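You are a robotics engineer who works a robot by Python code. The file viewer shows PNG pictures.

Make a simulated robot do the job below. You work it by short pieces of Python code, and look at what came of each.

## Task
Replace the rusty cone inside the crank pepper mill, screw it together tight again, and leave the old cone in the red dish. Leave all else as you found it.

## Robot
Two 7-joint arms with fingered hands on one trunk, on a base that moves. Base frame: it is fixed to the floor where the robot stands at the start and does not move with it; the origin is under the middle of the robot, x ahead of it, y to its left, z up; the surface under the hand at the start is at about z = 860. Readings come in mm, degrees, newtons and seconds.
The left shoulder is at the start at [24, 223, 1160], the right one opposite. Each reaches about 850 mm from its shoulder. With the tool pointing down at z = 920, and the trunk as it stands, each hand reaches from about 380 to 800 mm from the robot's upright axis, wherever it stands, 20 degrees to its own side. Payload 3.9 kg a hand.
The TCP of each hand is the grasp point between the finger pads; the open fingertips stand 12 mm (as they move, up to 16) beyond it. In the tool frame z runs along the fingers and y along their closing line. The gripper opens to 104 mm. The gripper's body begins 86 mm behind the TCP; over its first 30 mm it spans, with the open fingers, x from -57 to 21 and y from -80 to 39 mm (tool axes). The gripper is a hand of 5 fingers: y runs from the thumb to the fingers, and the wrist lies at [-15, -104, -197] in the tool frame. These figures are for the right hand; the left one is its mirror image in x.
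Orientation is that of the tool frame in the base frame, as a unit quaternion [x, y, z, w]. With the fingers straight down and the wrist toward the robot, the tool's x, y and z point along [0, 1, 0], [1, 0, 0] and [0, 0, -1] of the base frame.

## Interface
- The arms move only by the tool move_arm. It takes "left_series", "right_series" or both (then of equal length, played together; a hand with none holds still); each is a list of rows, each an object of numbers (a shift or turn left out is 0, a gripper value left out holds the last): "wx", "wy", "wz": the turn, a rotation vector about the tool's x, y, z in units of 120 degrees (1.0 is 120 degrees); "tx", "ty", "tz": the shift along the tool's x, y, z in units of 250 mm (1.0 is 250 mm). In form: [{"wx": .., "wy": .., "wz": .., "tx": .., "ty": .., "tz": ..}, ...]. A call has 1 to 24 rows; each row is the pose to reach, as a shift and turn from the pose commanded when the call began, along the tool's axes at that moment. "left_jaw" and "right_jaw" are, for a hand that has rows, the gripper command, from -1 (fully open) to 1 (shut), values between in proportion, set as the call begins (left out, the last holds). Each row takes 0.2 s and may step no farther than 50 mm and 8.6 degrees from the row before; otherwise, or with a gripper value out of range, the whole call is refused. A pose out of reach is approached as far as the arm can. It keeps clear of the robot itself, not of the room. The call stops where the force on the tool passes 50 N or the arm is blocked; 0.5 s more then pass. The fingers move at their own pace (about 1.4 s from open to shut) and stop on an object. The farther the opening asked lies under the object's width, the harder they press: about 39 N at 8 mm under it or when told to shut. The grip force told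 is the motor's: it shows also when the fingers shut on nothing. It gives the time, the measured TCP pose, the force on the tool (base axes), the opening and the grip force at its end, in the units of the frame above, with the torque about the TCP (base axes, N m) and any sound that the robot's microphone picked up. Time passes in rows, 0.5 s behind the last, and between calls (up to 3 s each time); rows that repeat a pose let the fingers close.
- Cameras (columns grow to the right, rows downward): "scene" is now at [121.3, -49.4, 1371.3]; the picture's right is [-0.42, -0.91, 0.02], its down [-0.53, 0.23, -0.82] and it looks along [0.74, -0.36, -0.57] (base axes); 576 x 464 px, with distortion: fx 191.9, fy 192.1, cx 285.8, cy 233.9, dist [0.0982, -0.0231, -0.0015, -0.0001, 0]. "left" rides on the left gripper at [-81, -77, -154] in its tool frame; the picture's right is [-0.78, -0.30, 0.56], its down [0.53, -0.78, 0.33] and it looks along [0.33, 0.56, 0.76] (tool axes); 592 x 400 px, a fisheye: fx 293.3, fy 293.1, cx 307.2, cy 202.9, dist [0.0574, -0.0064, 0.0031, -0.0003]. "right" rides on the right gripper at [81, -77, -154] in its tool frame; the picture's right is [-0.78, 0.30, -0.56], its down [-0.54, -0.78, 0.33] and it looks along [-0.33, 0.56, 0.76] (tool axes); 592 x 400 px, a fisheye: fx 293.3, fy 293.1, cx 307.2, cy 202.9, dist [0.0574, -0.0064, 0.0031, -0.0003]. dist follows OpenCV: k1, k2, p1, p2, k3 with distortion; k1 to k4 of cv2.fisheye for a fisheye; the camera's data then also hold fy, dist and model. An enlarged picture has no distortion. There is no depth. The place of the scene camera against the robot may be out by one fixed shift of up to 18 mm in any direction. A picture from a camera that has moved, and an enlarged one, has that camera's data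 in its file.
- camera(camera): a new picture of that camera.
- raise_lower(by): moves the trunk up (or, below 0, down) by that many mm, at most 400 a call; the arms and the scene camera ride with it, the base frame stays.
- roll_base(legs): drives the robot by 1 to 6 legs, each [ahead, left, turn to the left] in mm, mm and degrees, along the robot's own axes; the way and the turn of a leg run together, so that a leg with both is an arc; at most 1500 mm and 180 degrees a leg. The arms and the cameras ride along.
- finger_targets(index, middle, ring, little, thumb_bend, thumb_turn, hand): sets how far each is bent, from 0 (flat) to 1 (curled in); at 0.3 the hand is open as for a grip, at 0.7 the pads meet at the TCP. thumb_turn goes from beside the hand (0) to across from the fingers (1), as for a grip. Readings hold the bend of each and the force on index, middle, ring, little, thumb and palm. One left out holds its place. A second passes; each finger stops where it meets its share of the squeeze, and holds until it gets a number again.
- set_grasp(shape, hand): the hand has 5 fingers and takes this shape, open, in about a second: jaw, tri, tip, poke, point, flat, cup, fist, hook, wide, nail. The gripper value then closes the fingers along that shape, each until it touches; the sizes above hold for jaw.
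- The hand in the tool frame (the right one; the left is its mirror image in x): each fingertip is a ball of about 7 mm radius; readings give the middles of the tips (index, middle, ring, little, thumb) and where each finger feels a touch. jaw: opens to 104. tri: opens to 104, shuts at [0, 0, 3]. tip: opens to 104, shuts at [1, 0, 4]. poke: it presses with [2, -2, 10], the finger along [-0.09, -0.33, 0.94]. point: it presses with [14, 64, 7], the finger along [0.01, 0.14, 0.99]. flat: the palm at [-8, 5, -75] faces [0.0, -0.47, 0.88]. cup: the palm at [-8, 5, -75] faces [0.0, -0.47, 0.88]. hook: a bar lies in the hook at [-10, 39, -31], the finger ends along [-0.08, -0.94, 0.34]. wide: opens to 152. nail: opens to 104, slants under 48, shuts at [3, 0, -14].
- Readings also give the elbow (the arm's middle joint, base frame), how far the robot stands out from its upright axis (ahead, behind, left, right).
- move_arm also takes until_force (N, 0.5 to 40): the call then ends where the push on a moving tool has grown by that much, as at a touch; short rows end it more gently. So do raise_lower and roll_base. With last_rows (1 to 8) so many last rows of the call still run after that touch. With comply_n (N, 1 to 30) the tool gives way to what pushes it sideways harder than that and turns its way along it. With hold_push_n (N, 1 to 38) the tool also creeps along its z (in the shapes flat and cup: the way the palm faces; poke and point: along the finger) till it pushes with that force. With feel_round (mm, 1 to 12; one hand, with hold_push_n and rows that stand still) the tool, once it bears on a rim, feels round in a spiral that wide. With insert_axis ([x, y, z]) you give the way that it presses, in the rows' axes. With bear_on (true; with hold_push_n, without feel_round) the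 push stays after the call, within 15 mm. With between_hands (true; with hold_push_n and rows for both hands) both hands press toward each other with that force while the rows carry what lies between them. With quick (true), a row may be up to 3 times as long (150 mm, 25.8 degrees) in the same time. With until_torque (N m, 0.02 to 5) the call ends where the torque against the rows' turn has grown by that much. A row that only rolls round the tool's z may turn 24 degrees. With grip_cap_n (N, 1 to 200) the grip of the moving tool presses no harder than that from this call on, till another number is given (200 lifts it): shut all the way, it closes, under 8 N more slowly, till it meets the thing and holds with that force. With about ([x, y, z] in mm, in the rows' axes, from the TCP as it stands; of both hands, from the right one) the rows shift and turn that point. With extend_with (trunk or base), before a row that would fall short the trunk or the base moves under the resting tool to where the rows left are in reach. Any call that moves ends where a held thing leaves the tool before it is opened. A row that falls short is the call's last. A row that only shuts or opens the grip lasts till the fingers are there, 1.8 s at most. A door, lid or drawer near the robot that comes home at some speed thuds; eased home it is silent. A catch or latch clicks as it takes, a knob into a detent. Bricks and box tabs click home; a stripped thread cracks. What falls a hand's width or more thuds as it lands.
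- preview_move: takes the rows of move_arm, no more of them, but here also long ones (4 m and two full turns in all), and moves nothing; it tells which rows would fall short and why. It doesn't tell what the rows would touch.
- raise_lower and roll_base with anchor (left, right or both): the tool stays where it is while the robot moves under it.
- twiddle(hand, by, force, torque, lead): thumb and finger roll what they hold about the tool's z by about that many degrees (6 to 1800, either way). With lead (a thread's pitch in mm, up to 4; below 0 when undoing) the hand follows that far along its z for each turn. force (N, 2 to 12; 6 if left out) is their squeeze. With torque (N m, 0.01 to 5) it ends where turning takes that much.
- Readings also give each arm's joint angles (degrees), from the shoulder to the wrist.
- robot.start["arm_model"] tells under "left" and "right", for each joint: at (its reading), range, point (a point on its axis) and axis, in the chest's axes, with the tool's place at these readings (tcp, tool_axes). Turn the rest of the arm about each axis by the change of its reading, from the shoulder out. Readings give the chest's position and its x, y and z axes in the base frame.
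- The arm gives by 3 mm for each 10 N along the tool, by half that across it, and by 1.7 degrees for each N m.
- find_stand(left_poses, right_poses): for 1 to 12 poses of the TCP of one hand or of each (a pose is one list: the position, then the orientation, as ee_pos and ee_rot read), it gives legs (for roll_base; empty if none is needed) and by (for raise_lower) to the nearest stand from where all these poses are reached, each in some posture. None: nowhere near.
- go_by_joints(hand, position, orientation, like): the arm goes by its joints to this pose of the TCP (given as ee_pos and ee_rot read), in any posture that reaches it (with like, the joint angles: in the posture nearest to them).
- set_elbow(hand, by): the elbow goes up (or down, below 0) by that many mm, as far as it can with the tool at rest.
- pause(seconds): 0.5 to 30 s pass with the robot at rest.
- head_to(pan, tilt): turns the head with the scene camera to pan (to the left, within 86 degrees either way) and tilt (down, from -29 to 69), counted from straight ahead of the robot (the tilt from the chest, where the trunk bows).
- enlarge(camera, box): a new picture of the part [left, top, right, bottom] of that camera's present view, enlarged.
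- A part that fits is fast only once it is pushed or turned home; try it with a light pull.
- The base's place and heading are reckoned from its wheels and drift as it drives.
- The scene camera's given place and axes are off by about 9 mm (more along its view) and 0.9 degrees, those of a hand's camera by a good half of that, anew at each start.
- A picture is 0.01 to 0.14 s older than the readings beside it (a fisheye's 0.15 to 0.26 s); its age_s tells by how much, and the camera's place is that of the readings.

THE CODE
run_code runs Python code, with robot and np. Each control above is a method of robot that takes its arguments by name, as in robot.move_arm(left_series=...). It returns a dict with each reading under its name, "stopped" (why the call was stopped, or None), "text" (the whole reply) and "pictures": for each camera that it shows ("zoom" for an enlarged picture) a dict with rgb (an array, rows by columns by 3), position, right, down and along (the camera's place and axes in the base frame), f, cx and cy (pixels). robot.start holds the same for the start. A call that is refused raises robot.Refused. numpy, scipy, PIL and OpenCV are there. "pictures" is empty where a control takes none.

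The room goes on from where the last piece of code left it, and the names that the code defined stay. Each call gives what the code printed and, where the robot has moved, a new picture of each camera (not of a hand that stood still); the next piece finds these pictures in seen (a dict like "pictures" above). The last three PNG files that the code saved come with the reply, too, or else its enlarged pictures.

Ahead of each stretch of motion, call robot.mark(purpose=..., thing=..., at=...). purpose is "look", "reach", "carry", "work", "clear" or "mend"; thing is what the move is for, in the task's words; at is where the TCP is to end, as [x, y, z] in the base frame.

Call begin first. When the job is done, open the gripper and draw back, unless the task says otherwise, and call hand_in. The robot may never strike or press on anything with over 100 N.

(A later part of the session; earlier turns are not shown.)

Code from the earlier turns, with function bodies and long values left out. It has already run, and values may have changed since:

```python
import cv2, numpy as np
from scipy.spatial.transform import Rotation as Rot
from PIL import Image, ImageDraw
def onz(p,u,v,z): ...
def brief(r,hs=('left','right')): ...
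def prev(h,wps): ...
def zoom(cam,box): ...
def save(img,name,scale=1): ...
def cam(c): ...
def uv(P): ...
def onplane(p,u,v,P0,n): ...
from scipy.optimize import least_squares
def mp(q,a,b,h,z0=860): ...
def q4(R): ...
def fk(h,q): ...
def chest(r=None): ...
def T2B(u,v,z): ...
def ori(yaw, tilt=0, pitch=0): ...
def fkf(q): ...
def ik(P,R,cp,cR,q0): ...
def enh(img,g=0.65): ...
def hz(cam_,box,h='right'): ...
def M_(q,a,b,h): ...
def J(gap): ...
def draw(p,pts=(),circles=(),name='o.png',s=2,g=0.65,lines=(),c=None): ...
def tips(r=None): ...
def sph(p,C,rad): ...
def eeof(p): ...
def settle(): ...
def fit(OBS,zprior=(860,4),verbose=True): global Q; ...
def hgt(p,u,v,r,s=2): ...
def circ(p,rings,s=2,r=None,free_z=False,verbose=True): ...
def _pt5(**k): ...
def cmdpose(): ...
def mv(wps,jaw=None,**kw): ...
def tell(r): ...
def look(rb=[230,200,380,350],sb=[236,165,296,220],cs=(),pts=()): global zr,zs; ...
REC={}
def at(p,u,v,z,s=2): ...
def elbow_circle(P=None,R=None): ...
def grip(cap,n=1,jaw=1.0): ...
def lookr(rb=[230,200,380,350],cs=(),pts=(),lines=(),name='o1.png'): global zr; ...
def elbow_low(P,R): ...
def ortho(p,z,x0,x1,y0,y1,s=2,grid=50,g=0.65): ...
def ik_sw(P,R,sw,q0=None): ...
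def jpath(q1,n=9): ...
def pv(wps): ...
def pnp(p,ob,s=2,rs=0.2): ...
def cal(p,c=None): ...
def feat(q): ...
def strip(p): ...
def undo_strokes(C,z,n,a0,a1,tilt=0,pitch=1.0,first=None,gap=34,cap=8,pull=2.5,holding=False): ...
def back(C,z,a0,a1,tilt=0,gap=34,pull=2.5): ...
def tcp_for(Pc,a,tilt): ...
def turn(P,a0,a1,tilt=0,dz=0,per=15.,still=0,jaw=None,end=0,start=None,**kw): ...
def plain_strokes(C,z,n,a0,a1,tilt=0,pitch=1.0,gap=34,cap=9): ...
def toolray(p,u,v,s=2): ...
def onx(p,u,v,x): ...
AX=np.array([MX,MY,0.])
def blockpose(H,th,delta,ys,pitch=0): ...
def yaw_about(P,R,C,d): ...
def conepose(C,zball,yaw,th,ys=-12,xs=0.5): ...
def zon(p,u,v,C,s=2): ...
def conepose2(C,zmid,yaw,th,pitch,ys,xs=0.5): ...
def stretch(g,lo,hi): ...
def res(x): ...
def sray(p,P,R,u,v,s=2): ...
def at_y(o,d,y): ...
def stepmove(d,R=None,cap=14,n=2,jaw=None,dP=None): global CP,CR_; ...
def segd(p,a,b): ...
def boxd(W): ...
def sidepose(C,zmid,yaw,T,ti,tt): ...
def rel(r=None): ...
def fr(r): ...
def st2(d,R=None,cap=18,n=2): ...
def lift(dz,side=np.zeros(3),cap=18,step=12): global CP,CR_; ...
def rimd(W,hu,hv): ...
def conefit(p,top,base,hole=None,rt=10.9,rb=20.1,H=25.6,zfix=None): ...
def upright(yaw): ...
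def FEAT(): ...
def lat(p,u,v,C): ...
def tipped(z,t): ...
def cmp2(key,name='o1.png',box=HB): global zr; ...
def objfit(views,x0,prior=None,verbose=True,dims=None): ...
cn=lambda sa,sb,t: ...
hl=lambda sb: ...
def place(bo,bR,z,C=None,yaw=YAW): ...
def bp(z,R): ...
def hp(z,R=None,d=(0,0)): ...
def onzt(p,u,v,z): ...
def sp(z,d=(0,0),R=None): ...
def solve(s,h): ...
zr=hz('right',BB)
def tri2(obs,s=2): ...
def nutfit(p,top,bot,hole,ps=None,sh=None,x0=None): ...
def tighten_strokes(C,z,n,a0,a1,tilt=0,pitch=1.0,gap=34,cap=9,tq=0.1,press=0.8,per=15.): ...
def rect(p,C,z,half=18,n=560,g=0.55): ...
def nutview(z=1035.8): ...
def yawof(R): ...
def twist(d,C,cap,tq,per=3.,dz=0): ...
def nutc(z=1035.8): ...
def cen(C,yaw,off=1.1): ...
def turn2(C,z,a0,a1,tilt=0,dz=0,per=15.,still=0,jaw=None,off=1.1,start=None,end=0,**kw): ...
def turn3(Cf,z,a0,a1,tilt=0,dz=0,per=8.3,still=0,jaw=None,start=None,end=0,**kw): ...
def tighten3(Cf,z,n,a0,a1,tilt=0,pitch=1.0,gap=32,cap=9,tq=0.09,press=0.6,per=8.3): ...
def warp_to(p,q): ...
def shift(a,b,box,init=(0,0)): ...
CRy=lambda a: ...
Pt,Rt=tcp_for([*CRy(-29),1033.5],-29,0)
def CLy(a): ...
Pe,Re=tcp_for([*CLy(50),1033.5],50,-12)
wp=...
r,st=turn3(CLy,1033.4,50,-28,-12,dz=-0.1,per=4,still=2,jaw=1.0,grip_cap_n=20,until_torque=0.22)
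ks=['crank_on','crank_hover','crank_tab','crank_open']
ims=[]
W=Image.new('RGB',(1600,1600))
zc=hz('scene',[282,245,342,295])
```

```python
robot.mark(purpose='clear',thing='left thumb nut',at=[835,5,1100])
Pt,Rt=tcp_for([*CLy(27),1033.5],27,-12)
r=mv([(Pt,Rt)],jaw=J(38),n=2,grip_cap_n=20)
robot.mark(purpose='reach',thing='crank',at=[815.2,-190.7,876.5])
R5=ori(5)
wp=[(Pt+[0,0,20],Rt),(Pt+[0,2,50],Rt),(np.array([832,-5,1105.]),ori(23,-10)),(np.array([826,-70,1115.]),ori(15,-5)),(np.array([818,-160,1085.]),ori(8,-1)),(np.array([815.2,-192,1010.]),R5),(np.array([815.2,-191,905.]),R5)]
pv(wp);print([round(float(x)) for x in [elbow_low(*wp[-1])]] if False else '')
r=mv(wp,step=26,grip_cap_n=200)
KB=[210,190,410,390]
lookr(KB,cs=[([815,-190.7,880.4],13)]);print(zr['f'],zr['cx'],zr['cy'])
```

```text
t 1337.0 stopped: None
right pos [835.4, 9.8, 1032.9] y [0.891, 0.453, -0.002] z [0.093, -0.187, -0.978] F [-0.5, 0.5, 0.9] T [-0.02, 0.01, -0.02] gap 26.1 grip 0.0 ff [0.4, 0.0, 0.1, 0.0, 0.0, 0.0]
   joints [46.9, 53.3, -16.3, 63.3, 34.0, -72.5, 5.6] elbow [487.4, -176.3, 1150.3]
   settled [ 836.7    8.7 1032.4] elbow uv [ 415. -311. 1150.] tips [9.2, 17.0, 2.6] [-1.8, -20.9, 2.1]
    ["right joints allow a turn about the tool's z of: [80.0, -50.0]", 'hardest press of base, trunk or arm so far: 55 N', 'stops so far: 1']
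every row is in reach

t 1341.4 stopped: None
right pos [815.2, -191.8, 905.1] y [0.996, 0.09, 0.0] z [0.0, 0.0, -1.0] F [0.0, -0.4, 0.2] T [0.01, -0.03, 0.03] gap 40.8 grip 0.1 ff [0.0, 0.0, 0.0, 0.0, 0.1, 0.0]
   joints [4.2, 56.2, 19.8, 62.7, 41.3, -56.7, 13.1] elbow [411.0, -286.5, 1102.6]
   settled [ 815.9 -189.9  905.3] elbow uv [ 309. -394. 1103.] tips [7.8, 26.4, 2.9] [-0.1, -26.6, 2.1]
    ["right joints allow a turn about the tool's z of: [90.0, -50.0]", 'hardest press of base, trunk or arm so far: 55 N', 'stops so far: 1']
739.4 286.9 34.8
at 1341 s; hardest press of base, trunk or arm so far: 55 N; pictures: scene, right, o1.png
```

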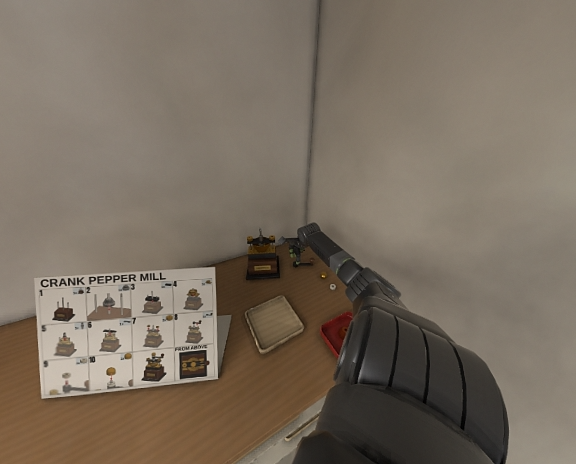

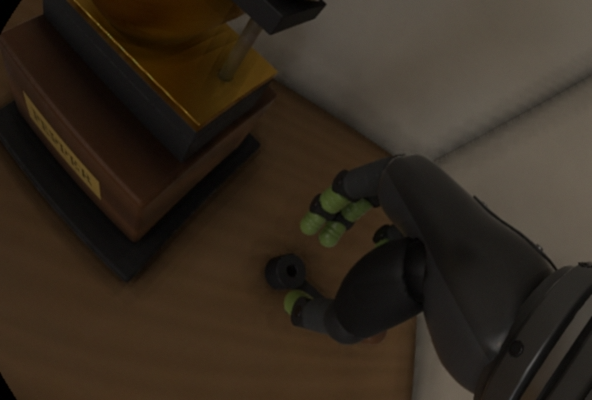

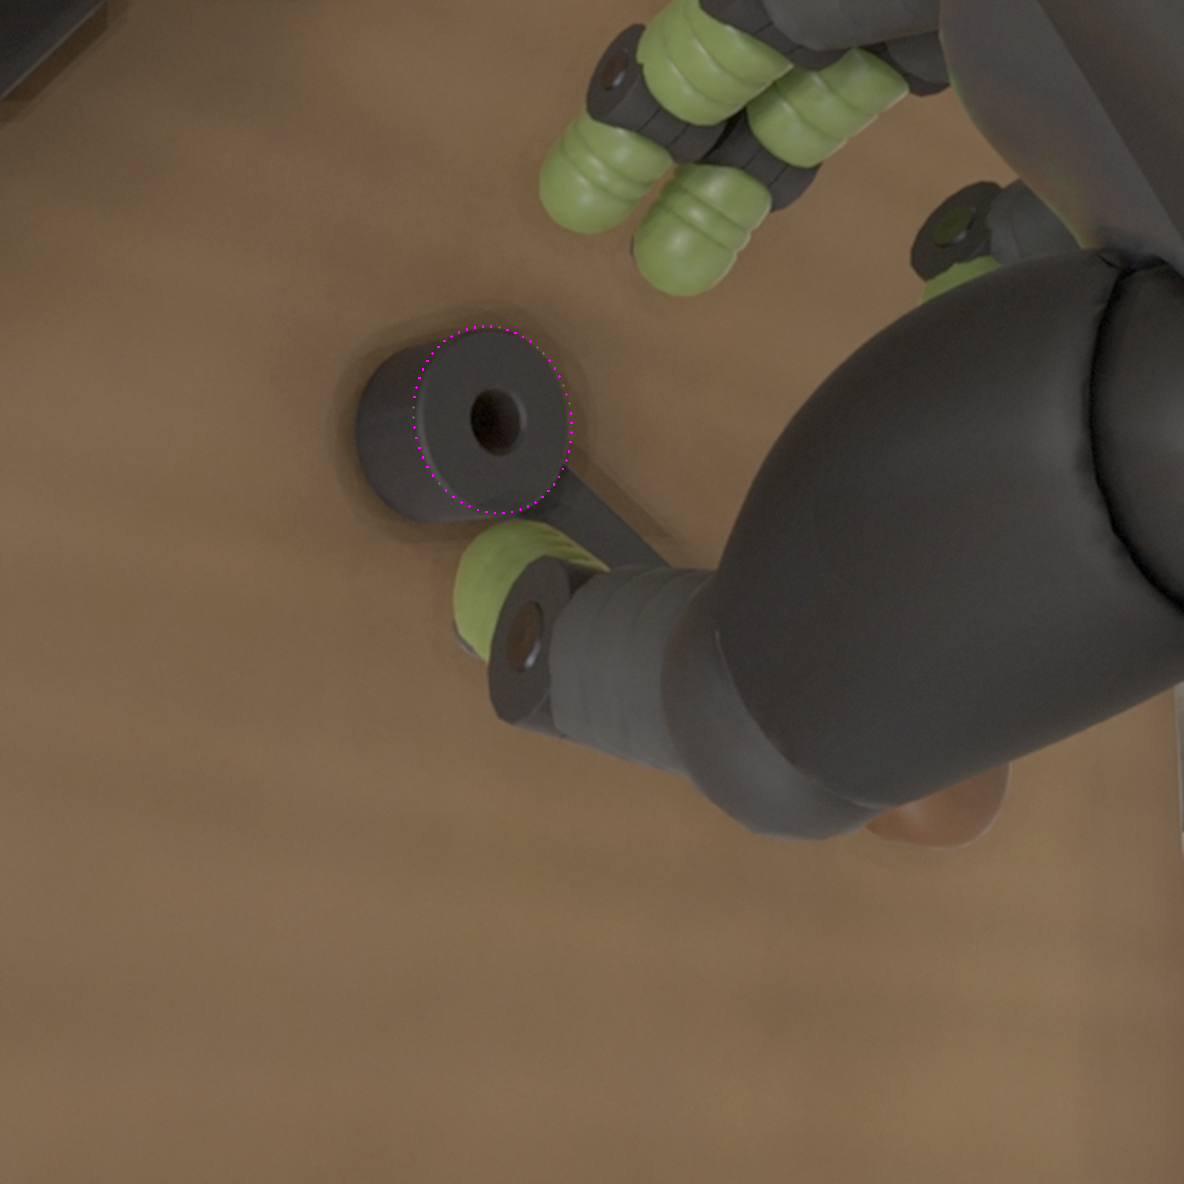

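```python
Cn=at(zr,498,421,880.4);Pm,Rm=eeof(zr);Pc_,_=cmdpose();print(Cn,Pm,Pc_)
T=np.r_[Pc_[:2]+0.6*(Cn-Pm)[:2],876.2];print(T)
r=mv([(T,R5)],step=7,until_force=4)
cmp2('crank_open','o1.png',KB)
nutc(880.4).resize((900,900),Image.LANCZOS).save('o2.png')
```

```text
[ 814.8 -191.3  880.4] [ 815.9 -189.9  905.3] [ 815.  -190.9  905.7]
[ 814.4 -191.8  876.2]
t 1343.5 stopped: None
right pos [814.5, -193.1, 877.8] y [0.996, 0.09, 0.0] z [-0.0, 0.003, -1.0] F [-0.4, -0.2, 0.2] T [0.01, 0.03, -0.02] gap 40.8 grip 0.1 ff [0.1, 0.0, 0.0, 0.0, 0.0, 0.0]
   joints [5.1, 54.2, 18.4, 59.2, 40.7, -52.9, 11.5] elbow [413.1, -277.2, 1091.2]
   settled [ 813.8 -192.7  876.4] elbow uv [ 314. -386. 1091.] tips [7.8, 26.4, 2.9] [-0.1, -26.6, 2.1]
    ["right joints allow a turn about the tool's z of: [80.0, -40.0]", 'hardest press of base, trunk or arm so far: 55 N', 'stops so far: 1']
tips [7.8, 26.4, 2.9] [-0.1, -26.6, 2.1] P [ 813.8 -192.7  876.4]
at 1344 s; hardest press of base, trunk or arm so far: 55 N; pictures: scene, right, o1.png, o2.png
```

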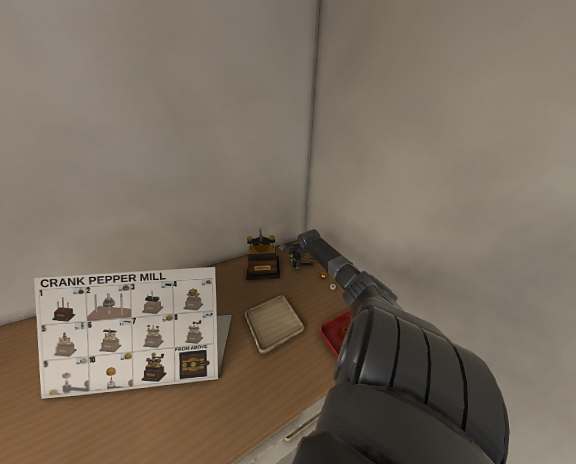

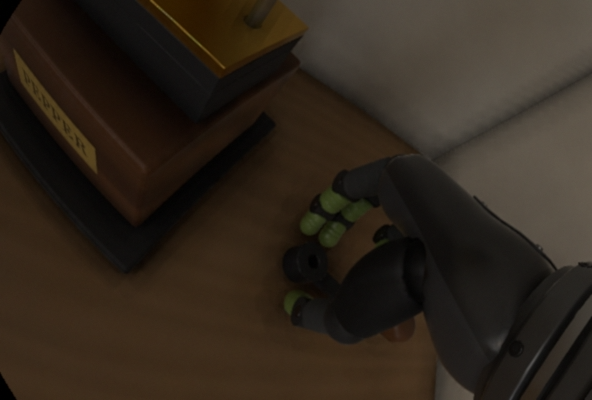

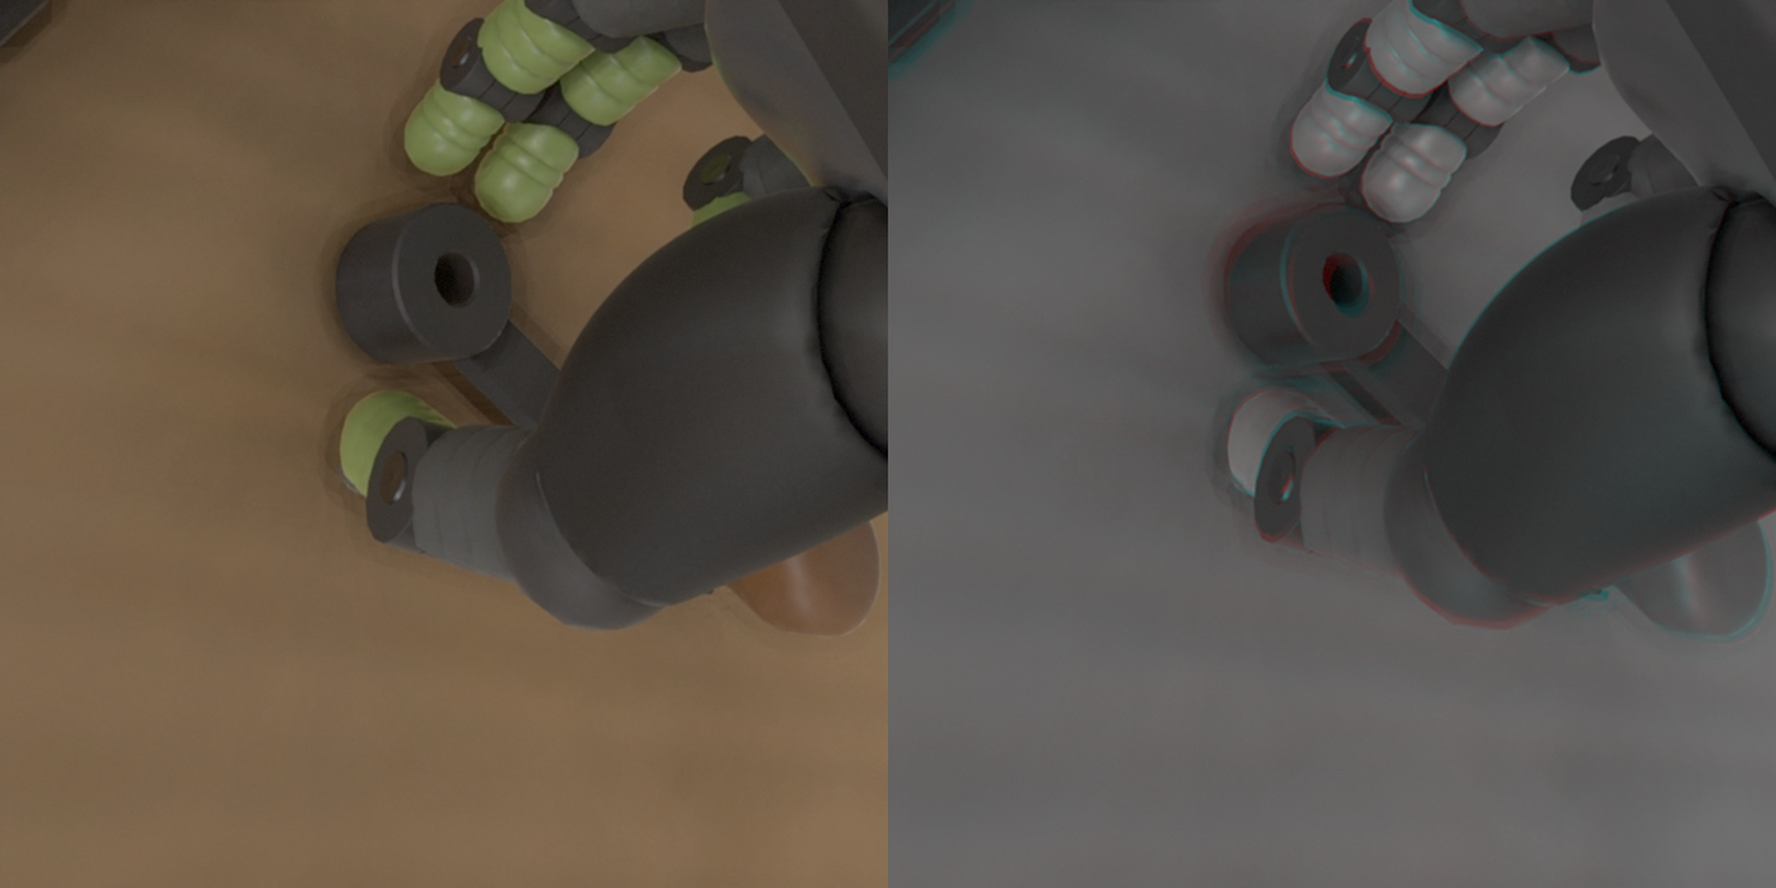

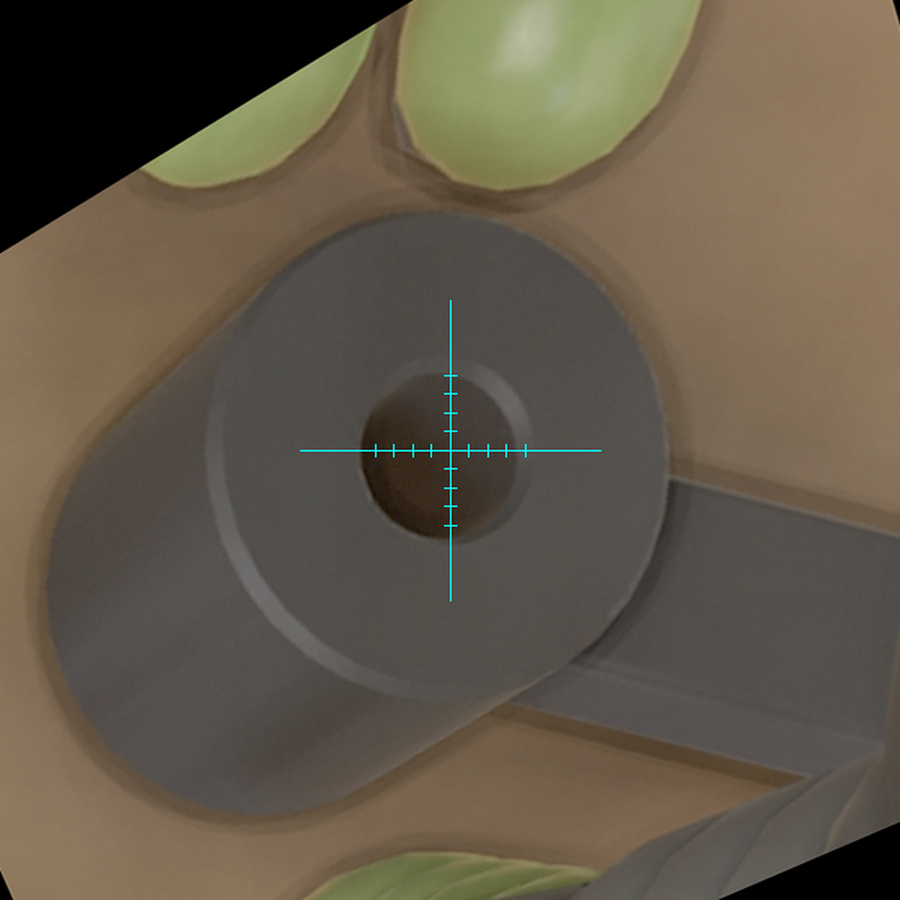

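```python
r=grip(18,n=3)
robot.mark(purpose='carry',thing='crank',at=[830.6,-38.2,1103])
P0_,R0_=cmdpose();Rk=ori(5,-5)
Ph,_=tcp_for([831.0,-38.2,1104],5,-5)
wp=[(P0_+[0,0,15],R0_),(np.array([815,-190,980.]),ori(5,-1)),(np.array([818,-165,1080.]),ori(5,-3)),(np.array([825,-100,1120.]),Rk),(Ph+[-0.5,-5,13],Rk),(Ph,Rk)]
pv(wp)
r=mv(wp,step=22,grip_cap_n=18)
z4=hz('right',[262,228,342,300]);draw(z4,name='o1.png',g=0.45)
z5=hz('scene',[246,208,294,246]);draw(z5,name='o2.png',g=0.6)
```

```text
t 1345.3 stopped: None
right pos [815.5, -192.3, 877.0] y [0.996, 0.09, 0.0] z [-0.0, 0.003, -1.0] F [-0.3, 0.9, 0.3] T [0.02, -0.01, -0.03] gap 15.9 grip 14.3 ff [6.5, 6.7, 0.1, 0.1, 12.7, 0.0]
   joints [5.4, 54.2, 18.3, 58.9, 40.7, -52.8, 11.4] elbow [411.9, -277.7, 1093.1]
   settled [ 815.3 -191.   876.6] tips [9.2, 14.7, 4.1] [0.1, -17.9, 3.4]
    ["right joints allow a turn about the tool's z of: [80.0, -40.0]", 'hardest press of base, trunk or arm so far: 55 N', 'stops so far: 1']
    touch [[5.8, 10.9, 5.1], [-5.7, 11.3, 3.2], None, None, [-0.6, -11.8, 3.1]] tips [[9.2, 14.7, 4.1], [-9.4, 14.7, 4.3], [-25.5, -7.2, -60.8], [-36.3, -8.6, -67.4], [0.1, -17.9, 3.4]]
every row is in reach
t 1349.4 stopped: None
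right pos [829.9, -37.9, 1104.0] y [0.996, 0.086, -0.001] z [0.006, -0.085, -0.996] F [-0.2, 0.1, -1.5] T [0.02, 0.0, 0.05] gap 15.3 grip 18.0 ff [10.6, 8.4, 0.0, 0.1, 16.8, 0.0]
   joints [50.9, 57.6, -13.0, 67.5, 29.8, -86.3, 24.5] elbow [492.2, -192.2, 1178.5]
   settled [ 831.7  -37.8 1103.2] elbow uv [ 414. -328. 1178.] tips [9.2, 14.7, 4.1] [0.1, -17.5, 3.3]
    ["right joints allow a turn about the tool's z of: [70.0, -60.0]", 'hardest press of base, trunk or arm so far: 55 N', 'stops so far: 1']
at 1349 s; hardest press of base, trunk or arm so far: 55 N; pictures: scene, right, o1.png, o2.png
```

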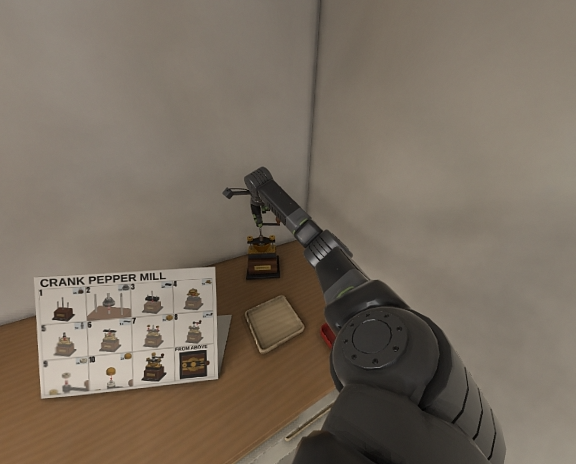

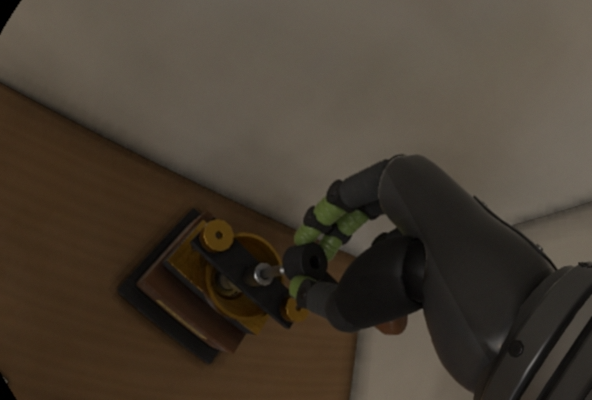

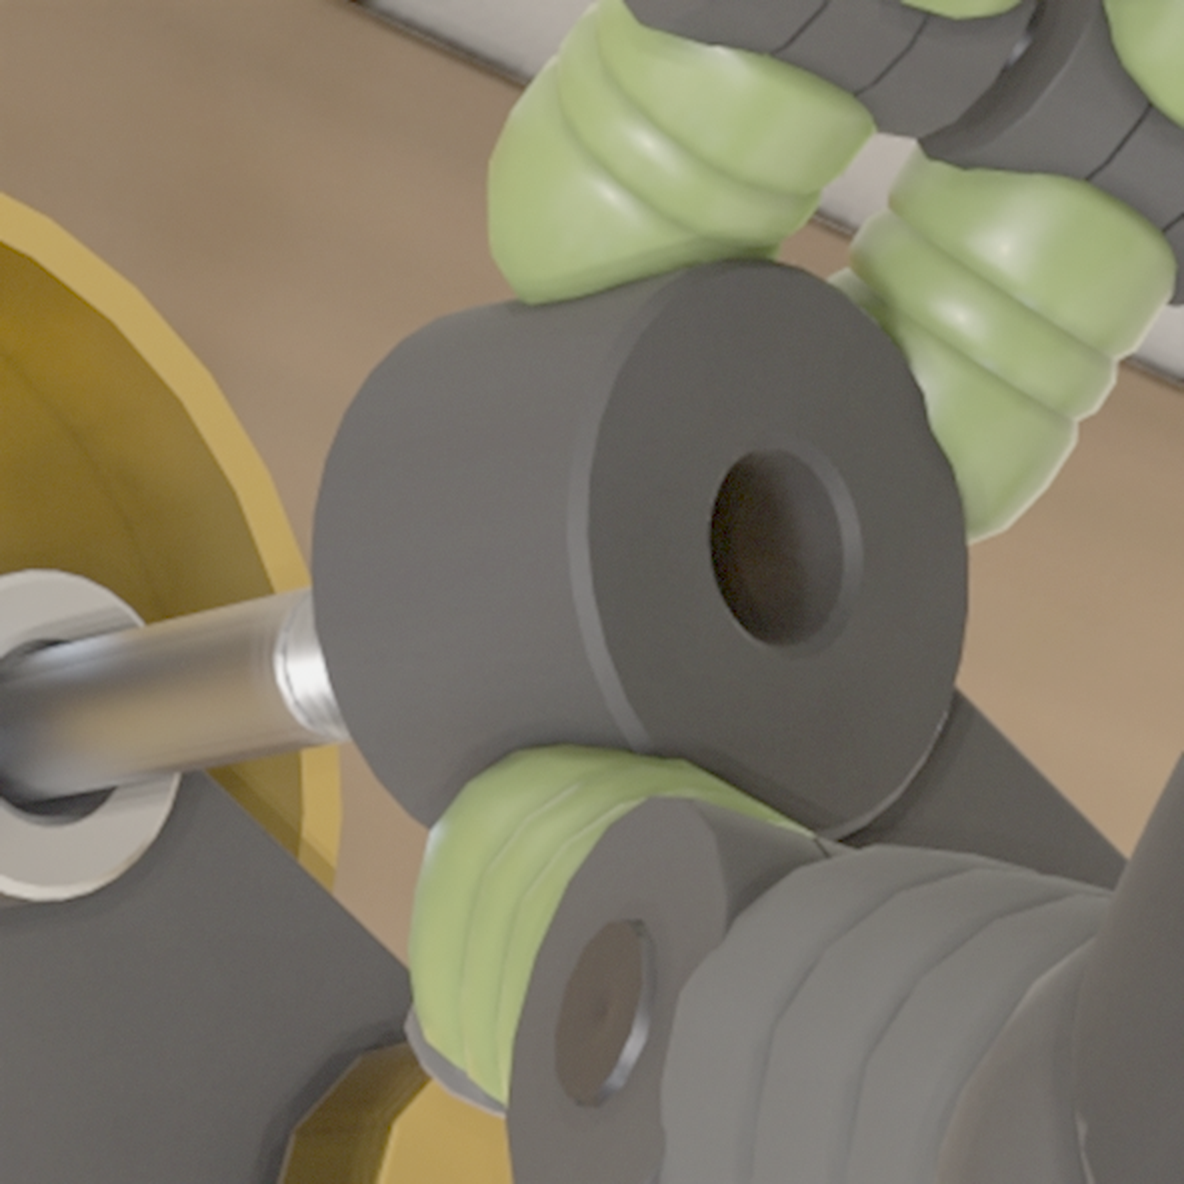

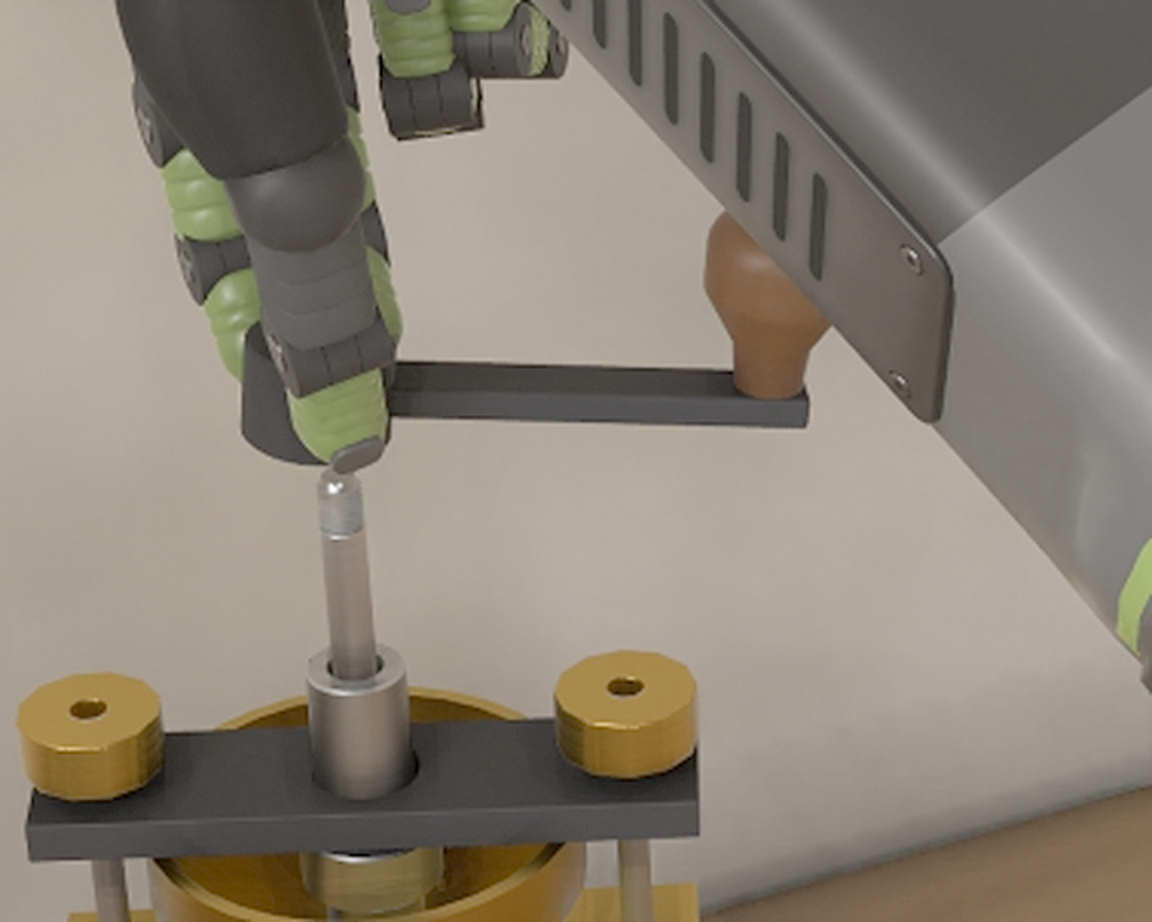

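```python
def cylfit(p,rings,sil=(),extra=None,x0=None,verbose=True,rpri=None):
    """rings: [(r,depth below top,[(u,v)..])]; sil: [(picture,r,[(u,v)..])] outline points of the wall. Gives top centre and axis"""
    def ray(pp,u,v):
        q=cal(pp);o=q['position'];d=onz(q,(u+.5)/2-.5,(v+.5)/2-.5,o[2]-100)-o;return o,d/np.linalg.norm(d)
    RR=[(r_,h,[ray(p,u,v) for u,v in L]) for r_,h,L in rings];SS=[(r_,[ray(pp,u,v) for u,v in L]) for pp,r_,L in sil]
    def res(x):
        a=np.array([x[3],x[4],1.]);a/=np.linalg.norm(a);out=[]
        for i,(r_,h,L) in enumerate(RR):
            c=x[:3]-a*(h+(x[5] if h>5 else 0))
            for o,d in L: X=o+d*((c-o)@a)/(d@a);out.append(np.linalg.norm(X-c)-r_-x[6+i])
        for r_,L in SS:
            for o,d in L: n_=np.cross(a,d);out.append(abs((x[:3]-o)@n_)/np.linalg.norm(n_)-r_-x[6])
        return np.r_[np.array(out)/0.08,x[5]/0.3,x[6:]/(rpri or 0.15),extra(x) if extra else []]
    f=least_squares(res,np.r_[x0,0,0,0,np.zeros(len(rings))],loss='soft_l1');x=f.x
    if verbose: print('top',np.round(x[:3],2).tolist(),'axis lean deg (x,y)',np.round(np.degrees(x[3:5]),1).tolist(),'d',np.round(x[5:],2).tolist(),'rms',round(float(np.sqrt((f.fun**2).mean()))*0.08,3))
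    return x
z6=hz('scene',[253,218,271,232]);draw(z6,name='o2.png',g=0.45)
topo=[(735,262),(790,265),(880,325),(925,400),(960,490),(969,580),(957,680),(915,775),(870,820)]
topi=[(660,300),(610,390),(590,490),(592,580),(612,665),(645,735)]
holeo=[(711,530),(722,475),(745,452),(775,438),(815,452),(848,495),(862,550),(853,615),(825,648),(790,658),(755,640),(725,595)]
bot=[(440,318),(395,350),(352,405),(324,470),(313,550),(320,635),(347,725),(385,785),(420,822)]
x=cylfit(z4,[(13.0,0.4,topo),(12.3,0,topi),(5.0,0,holeo),(13.0,18.0,bot)],sil=[(z4,13.0,[(480,308),(520,300),(580,294),(640,280)])],x0=[831,-38,1107.5],extra=lambda x:[(x[2]-1107.5)/1.0],rpri=0.3)
a=np.array([x[3],x[4],1.]);a/=np.linalg.norm(a);Bc=x[:3]-a*18.4;print('bottom',Bc)
print('rod rel. bottom',[lat(z4,u,v,Bc) for u,v in [(150,624),(305,588),(180,773),(348,740)]])
```

```text
top [832.06, -38.22, 1107.33] axis lean deg (x,y) [1.5, -7.9] d [-0.46, -0.11, 0.39, -0.11, -0.08] rms 0.09
bottom [ 831.6  -35.7 1089.1]
rod rel. bottom [(2.12, [0.71, 0.7, -0.0]), (1.98, [0.71, 0.7, -0.0]), (-5.78, [0.75, 0.66, -0.0]), (-5.8, [0.75, 0.66, -0.0])]
at 1349 s; hardest press of base, trunk or arm so far: 55 N; pictures: o2.png
```

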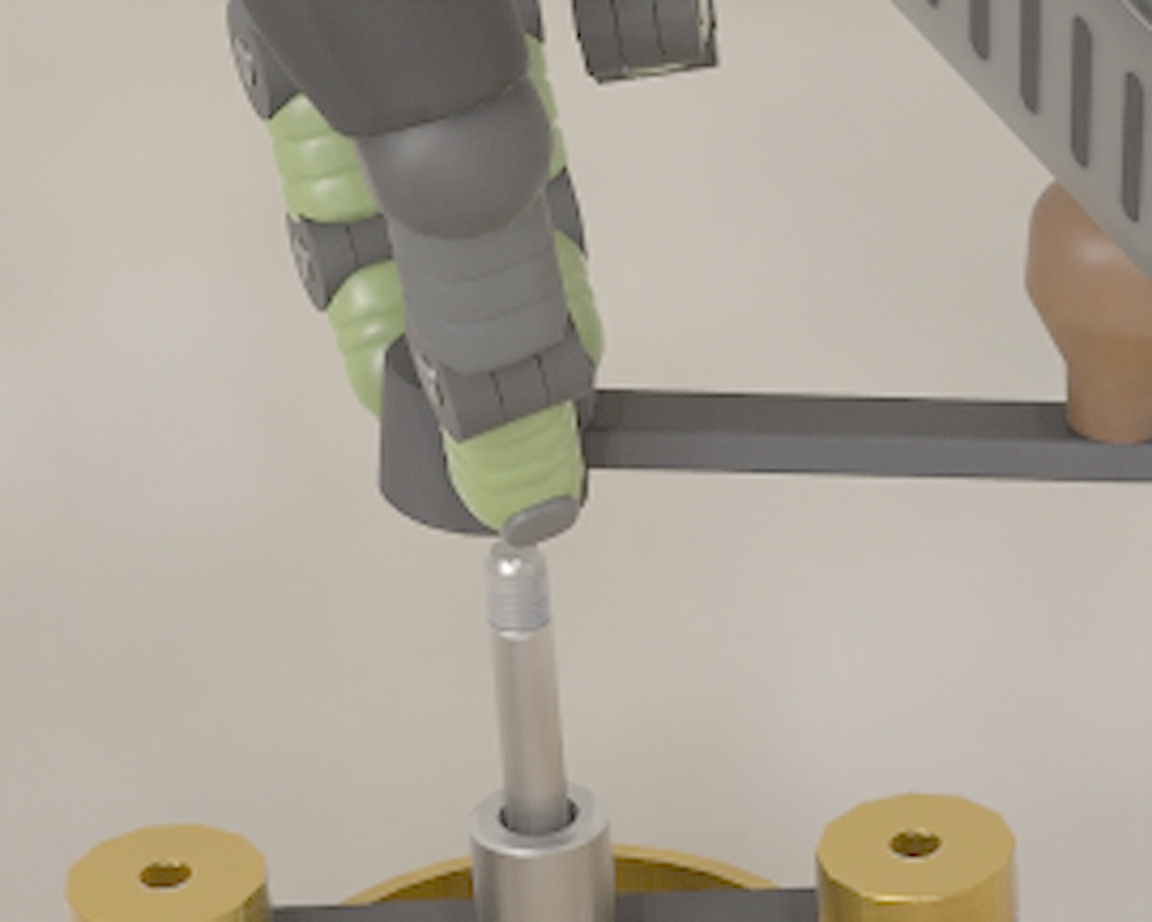

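```python
e=[lat(z6,380,488,AX),lat(z6,588,492,AX),lat(z6,385,368,AX),lat(z6,596,400,AX),lat(z6,518,590,AX),lat(z6,536,800,AX)];print(e)
sB=(e[0][0]+e[1][0])/2-e[4][0];print('bottom left of rod by',sB)
n=np.array([0.73,0.68]);d=solve(-sB,-1.87);print('shift',d)
Pm,Rm=eeof(z4);P0_,R0_=cmdpose()
a=np.array([np.radians(1.0),np.radians(-7.4),1]);a/=np.linalg.norm(a)
Q=Rot.align_vectors([[0,0,1.]],[a])[0]
Bcmd=Bc+(P0_-Pm);Pn=Bcmd+Q.apply(P0_-Bcmd)+np.r_[d,1085.5-Bc[2]];Rn=Q*R0_
print(P0_,Pn,Rn.as_matrix()[:,2].round(3).tolist());pv([(Pn,Rn)])
```

```text
[(14.72, [0.01, 1.0, -0.0]), (-10.71, [0.05, 1.0, -0.0]), (12.69, [0.01, 1.0, -0.0]), (-12.58, [0.05, 1.0, -0.0]), (-1.05, [0.03, 1.0, -0.0]), (-1.02, [0.03, 1.0, -0.0])]
bottom left of rod by 3.0549999999999997
shift [ 0.3 -3.1]
[ 831.   -37.9 1103.4] [ 831.1  -39.2 1100. ] [0.025, -0.214, -0.977]
every row is in reach
at 1349 s; hardest press of base, trunk or arm so far: 55 N; pictures: scene
```

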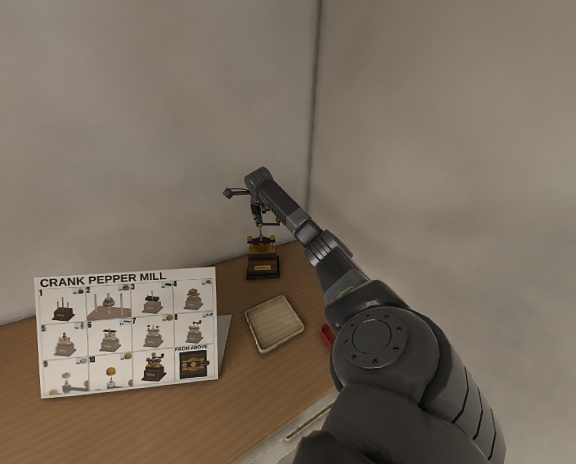

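```python
robot.mark(purpose='carry',thing='crank',at=[float(v) for v in Pn])
r=mv([(Pn,Rn)],n=4,grip_cap_n=18)
z4=hz('right',[262,228,342,300]);draw(z4,name='o1.png',g=0.45)
z6=hz('scene',[253,218,271,232]);draw(z6,name='o2.png',g=0.45)
```

```text
t 1350.8 stopped: None
right pos [830.5, -39.5, 1099.6] y [0.996, 0.085, 0.001] z [0.019, -0.215, -0.977] F [0.1, 0.5, -1.3] T [0.03, 0.0, 0.01] gap 15.3 grip 18.1 ff [10.7, 8.3, 0.1, 0.0, 16.8, 0.1]
   joints [53.3, 56.4, -17.9, 67.2, 24.3, -88.3, 23.5] elbow [496.4, -182.0, 1180.1]
   settled [ 831.7  -38.3 1099.6] elbow uv [ 421. -319. 1180.] tips [9.2, 14.7, 4.1] [0.1, -17.5, 3.3]
    ["right joints allow a turn about the tool's z of: [70.0, -70.0]", 'hardest press of base, trunk or arm so far: 55 N', 'stops so far: 1']
at 1351 s; hardest press of base, trunk or arm so far: 55 N; pictures: scene, right, o1.png, o2.png
```

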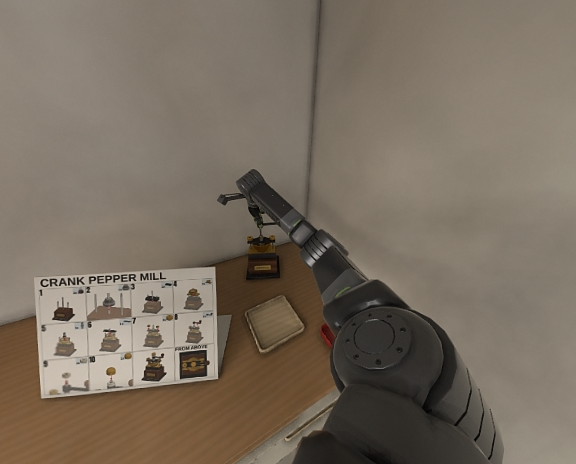

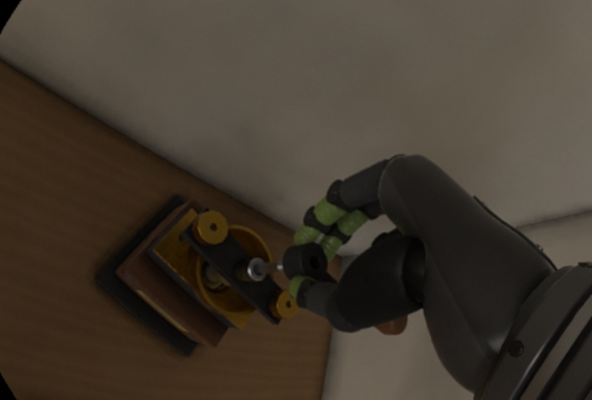

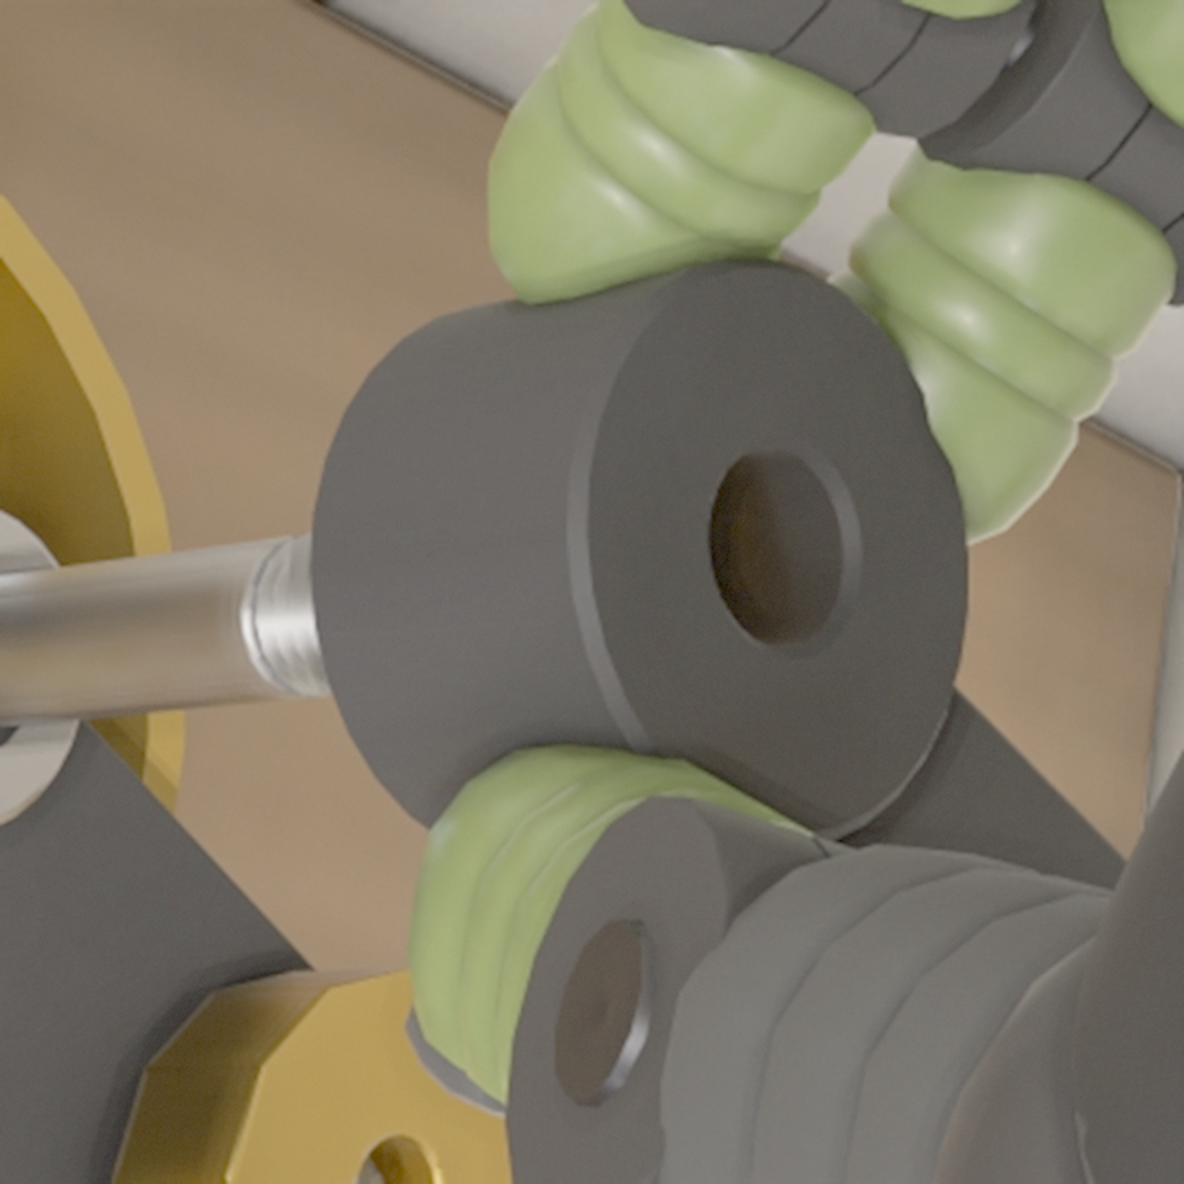

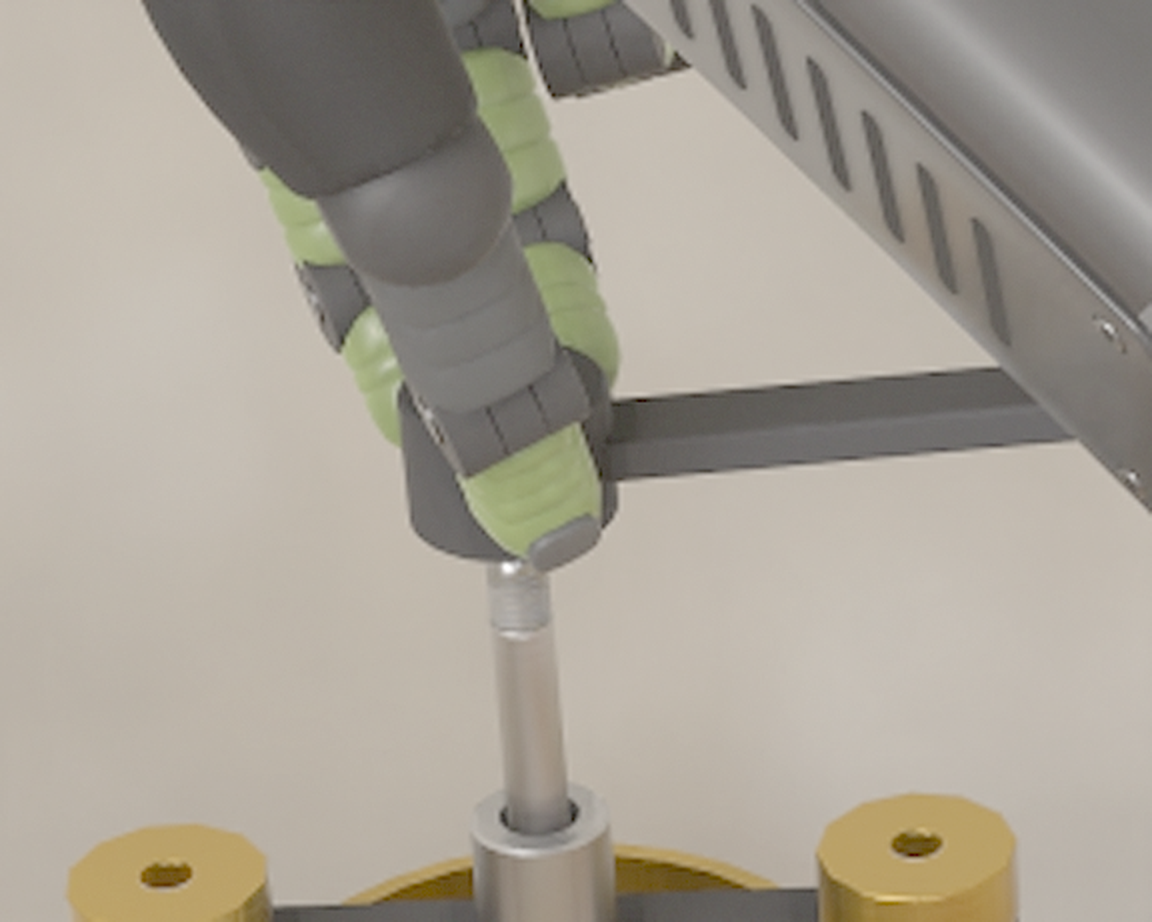

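```python
Pm2,Rm2=eeof(z4)
x=cylfit(z4,[(13.0,0.4,topo),(12.3,0,topi),(5.0,0,holeo),(13.0,18.0,bot)],sil=[(z4,13.0,[(480,308),(520,300),(580,294),(640,280)])],x0=[831,-38,1104],extra=lambda x:[(x[2]-1103.7)/1.0],rpri=0.3)
a=np.array([x[3],x[4],1.]);a/=np.linalg.norm(a);Bc=x[:3]-a*18.4;print('bottom',Bc)
e=[lat(z4,u,v,Bc) for u,v in [(60,567),(290,538),(80,720),(280,698)]];print(e);h=np.mean([k[0] for k in e])
e2=[lat(z6,411,515,AX),lat(z6,618,505,AX),lat(z6,400,405,AX),lat(z6,609,395,AX),lat(z6,520,600,AX),lat(z6,536,800,AX)];print(e2)
sB=(e2[0][0]+e2[1][0])/2-e2[4][0];n=np.array(e[1][1])*0.5+np.array(e[3][1])*0.5;print(sB,h,solve(-sB,h))
```

```text
top [832.06, -38.34, 1103.56] axis lean deg (x,y) [0.7, 0.1] d [-0.44, -0.09, 0.4, -0.11, -0.06] rms 0.09
bottom [ 831.8  -38.4 1085.2]
[(3.26, [0.77, 0.64, -0.0]), (3.28, [0.77, 0.64, -0.0]), (-4.76, [0.81, 0.59, -0.0]), (-4.51, [0.8, 0.59, -0.0])]
[(11.46, [0.02, 1.0, -0.0]), (-14.08, [0.05, 1.0, -0.0]), (11.51, [0.02, 1.0, -0.0]), (-14.02, [0.05, 1.0, -0.0]), (-0.99, [0.03, 1.0, -0.0]), (-0.82, [0.03, 1.0, -0.0])]
-0.3199999999999996 -0.6825000000000001 [-1.1  0.4]
at 1351 s; hardest press of base, trunk or arm so far: 55 N; pictures: none, as the robot has not moved
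```

```python
P0_,R0_=cmdpose();T1=P0_+[-1.1,0.4,0]
robot.mark(purpose='carry',thing='crank',at=[float(T1[0]),float(T1[1]),1057])
r=mv([(T1+[0,0,-1.0],R0_),(np.r_[T1[:2],1055.0],R0_)],step=2.3,grip_cap_n=18,until_force=3,ease=False)
print(cmdpose()[0])
z4=hz('right',[262,228,342,300]);draw(z4,name='o1.png',g=0.45)
z6=hz('scene',[246,214,290,250]);draw(z6,name='o2.png',g=0.5)
```

```text
t 1353.2 stopped: stopped in row 10 (right hand): the force on the tool changed by as much as was asked; the commanded pose now lies on the row's line, as far along as the tool got
right pos [830.2, -38.9, 1085.7] y [0.996, 0.086, 0.002] z [0.02, -0.213, -0.977] F [2.1, 0.4, -0.1] T [0.06, -0.04, 0.0] gap 16.5 grip 18.3 ff [12.2, 10.6, 0.0, 0.0, 17.1, 0.0]
   joints [50.9, 56.3, -17.5, 67.5, 24.4, -86.8, 24.5] elbow [491.4, -187.1, 1171.9]
   settled [ 830.3  -37.8 1084.8] elbow uv [ 415. -323. 1172.] tips [7.8, 14.3, 3.8] [0.1, -17.5, 3.3]
    ["right joints allow a turn about the tool's z of: [70.0, -70.0]", 'hardest press of base, trunk or arm so far: 55 N', 'stops so far: 1', "stopped in row 10 (right hand): the force on the tool changed by as much as was asked; the commanded pose now lies on the row's line, as far along as the tool got"]
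[ 830.   -38.7 1084.1]
at 1353 s; hardest press of base, trunk or arm so far: 55 N; pictures: scene, right, o1.png, o2.png
```

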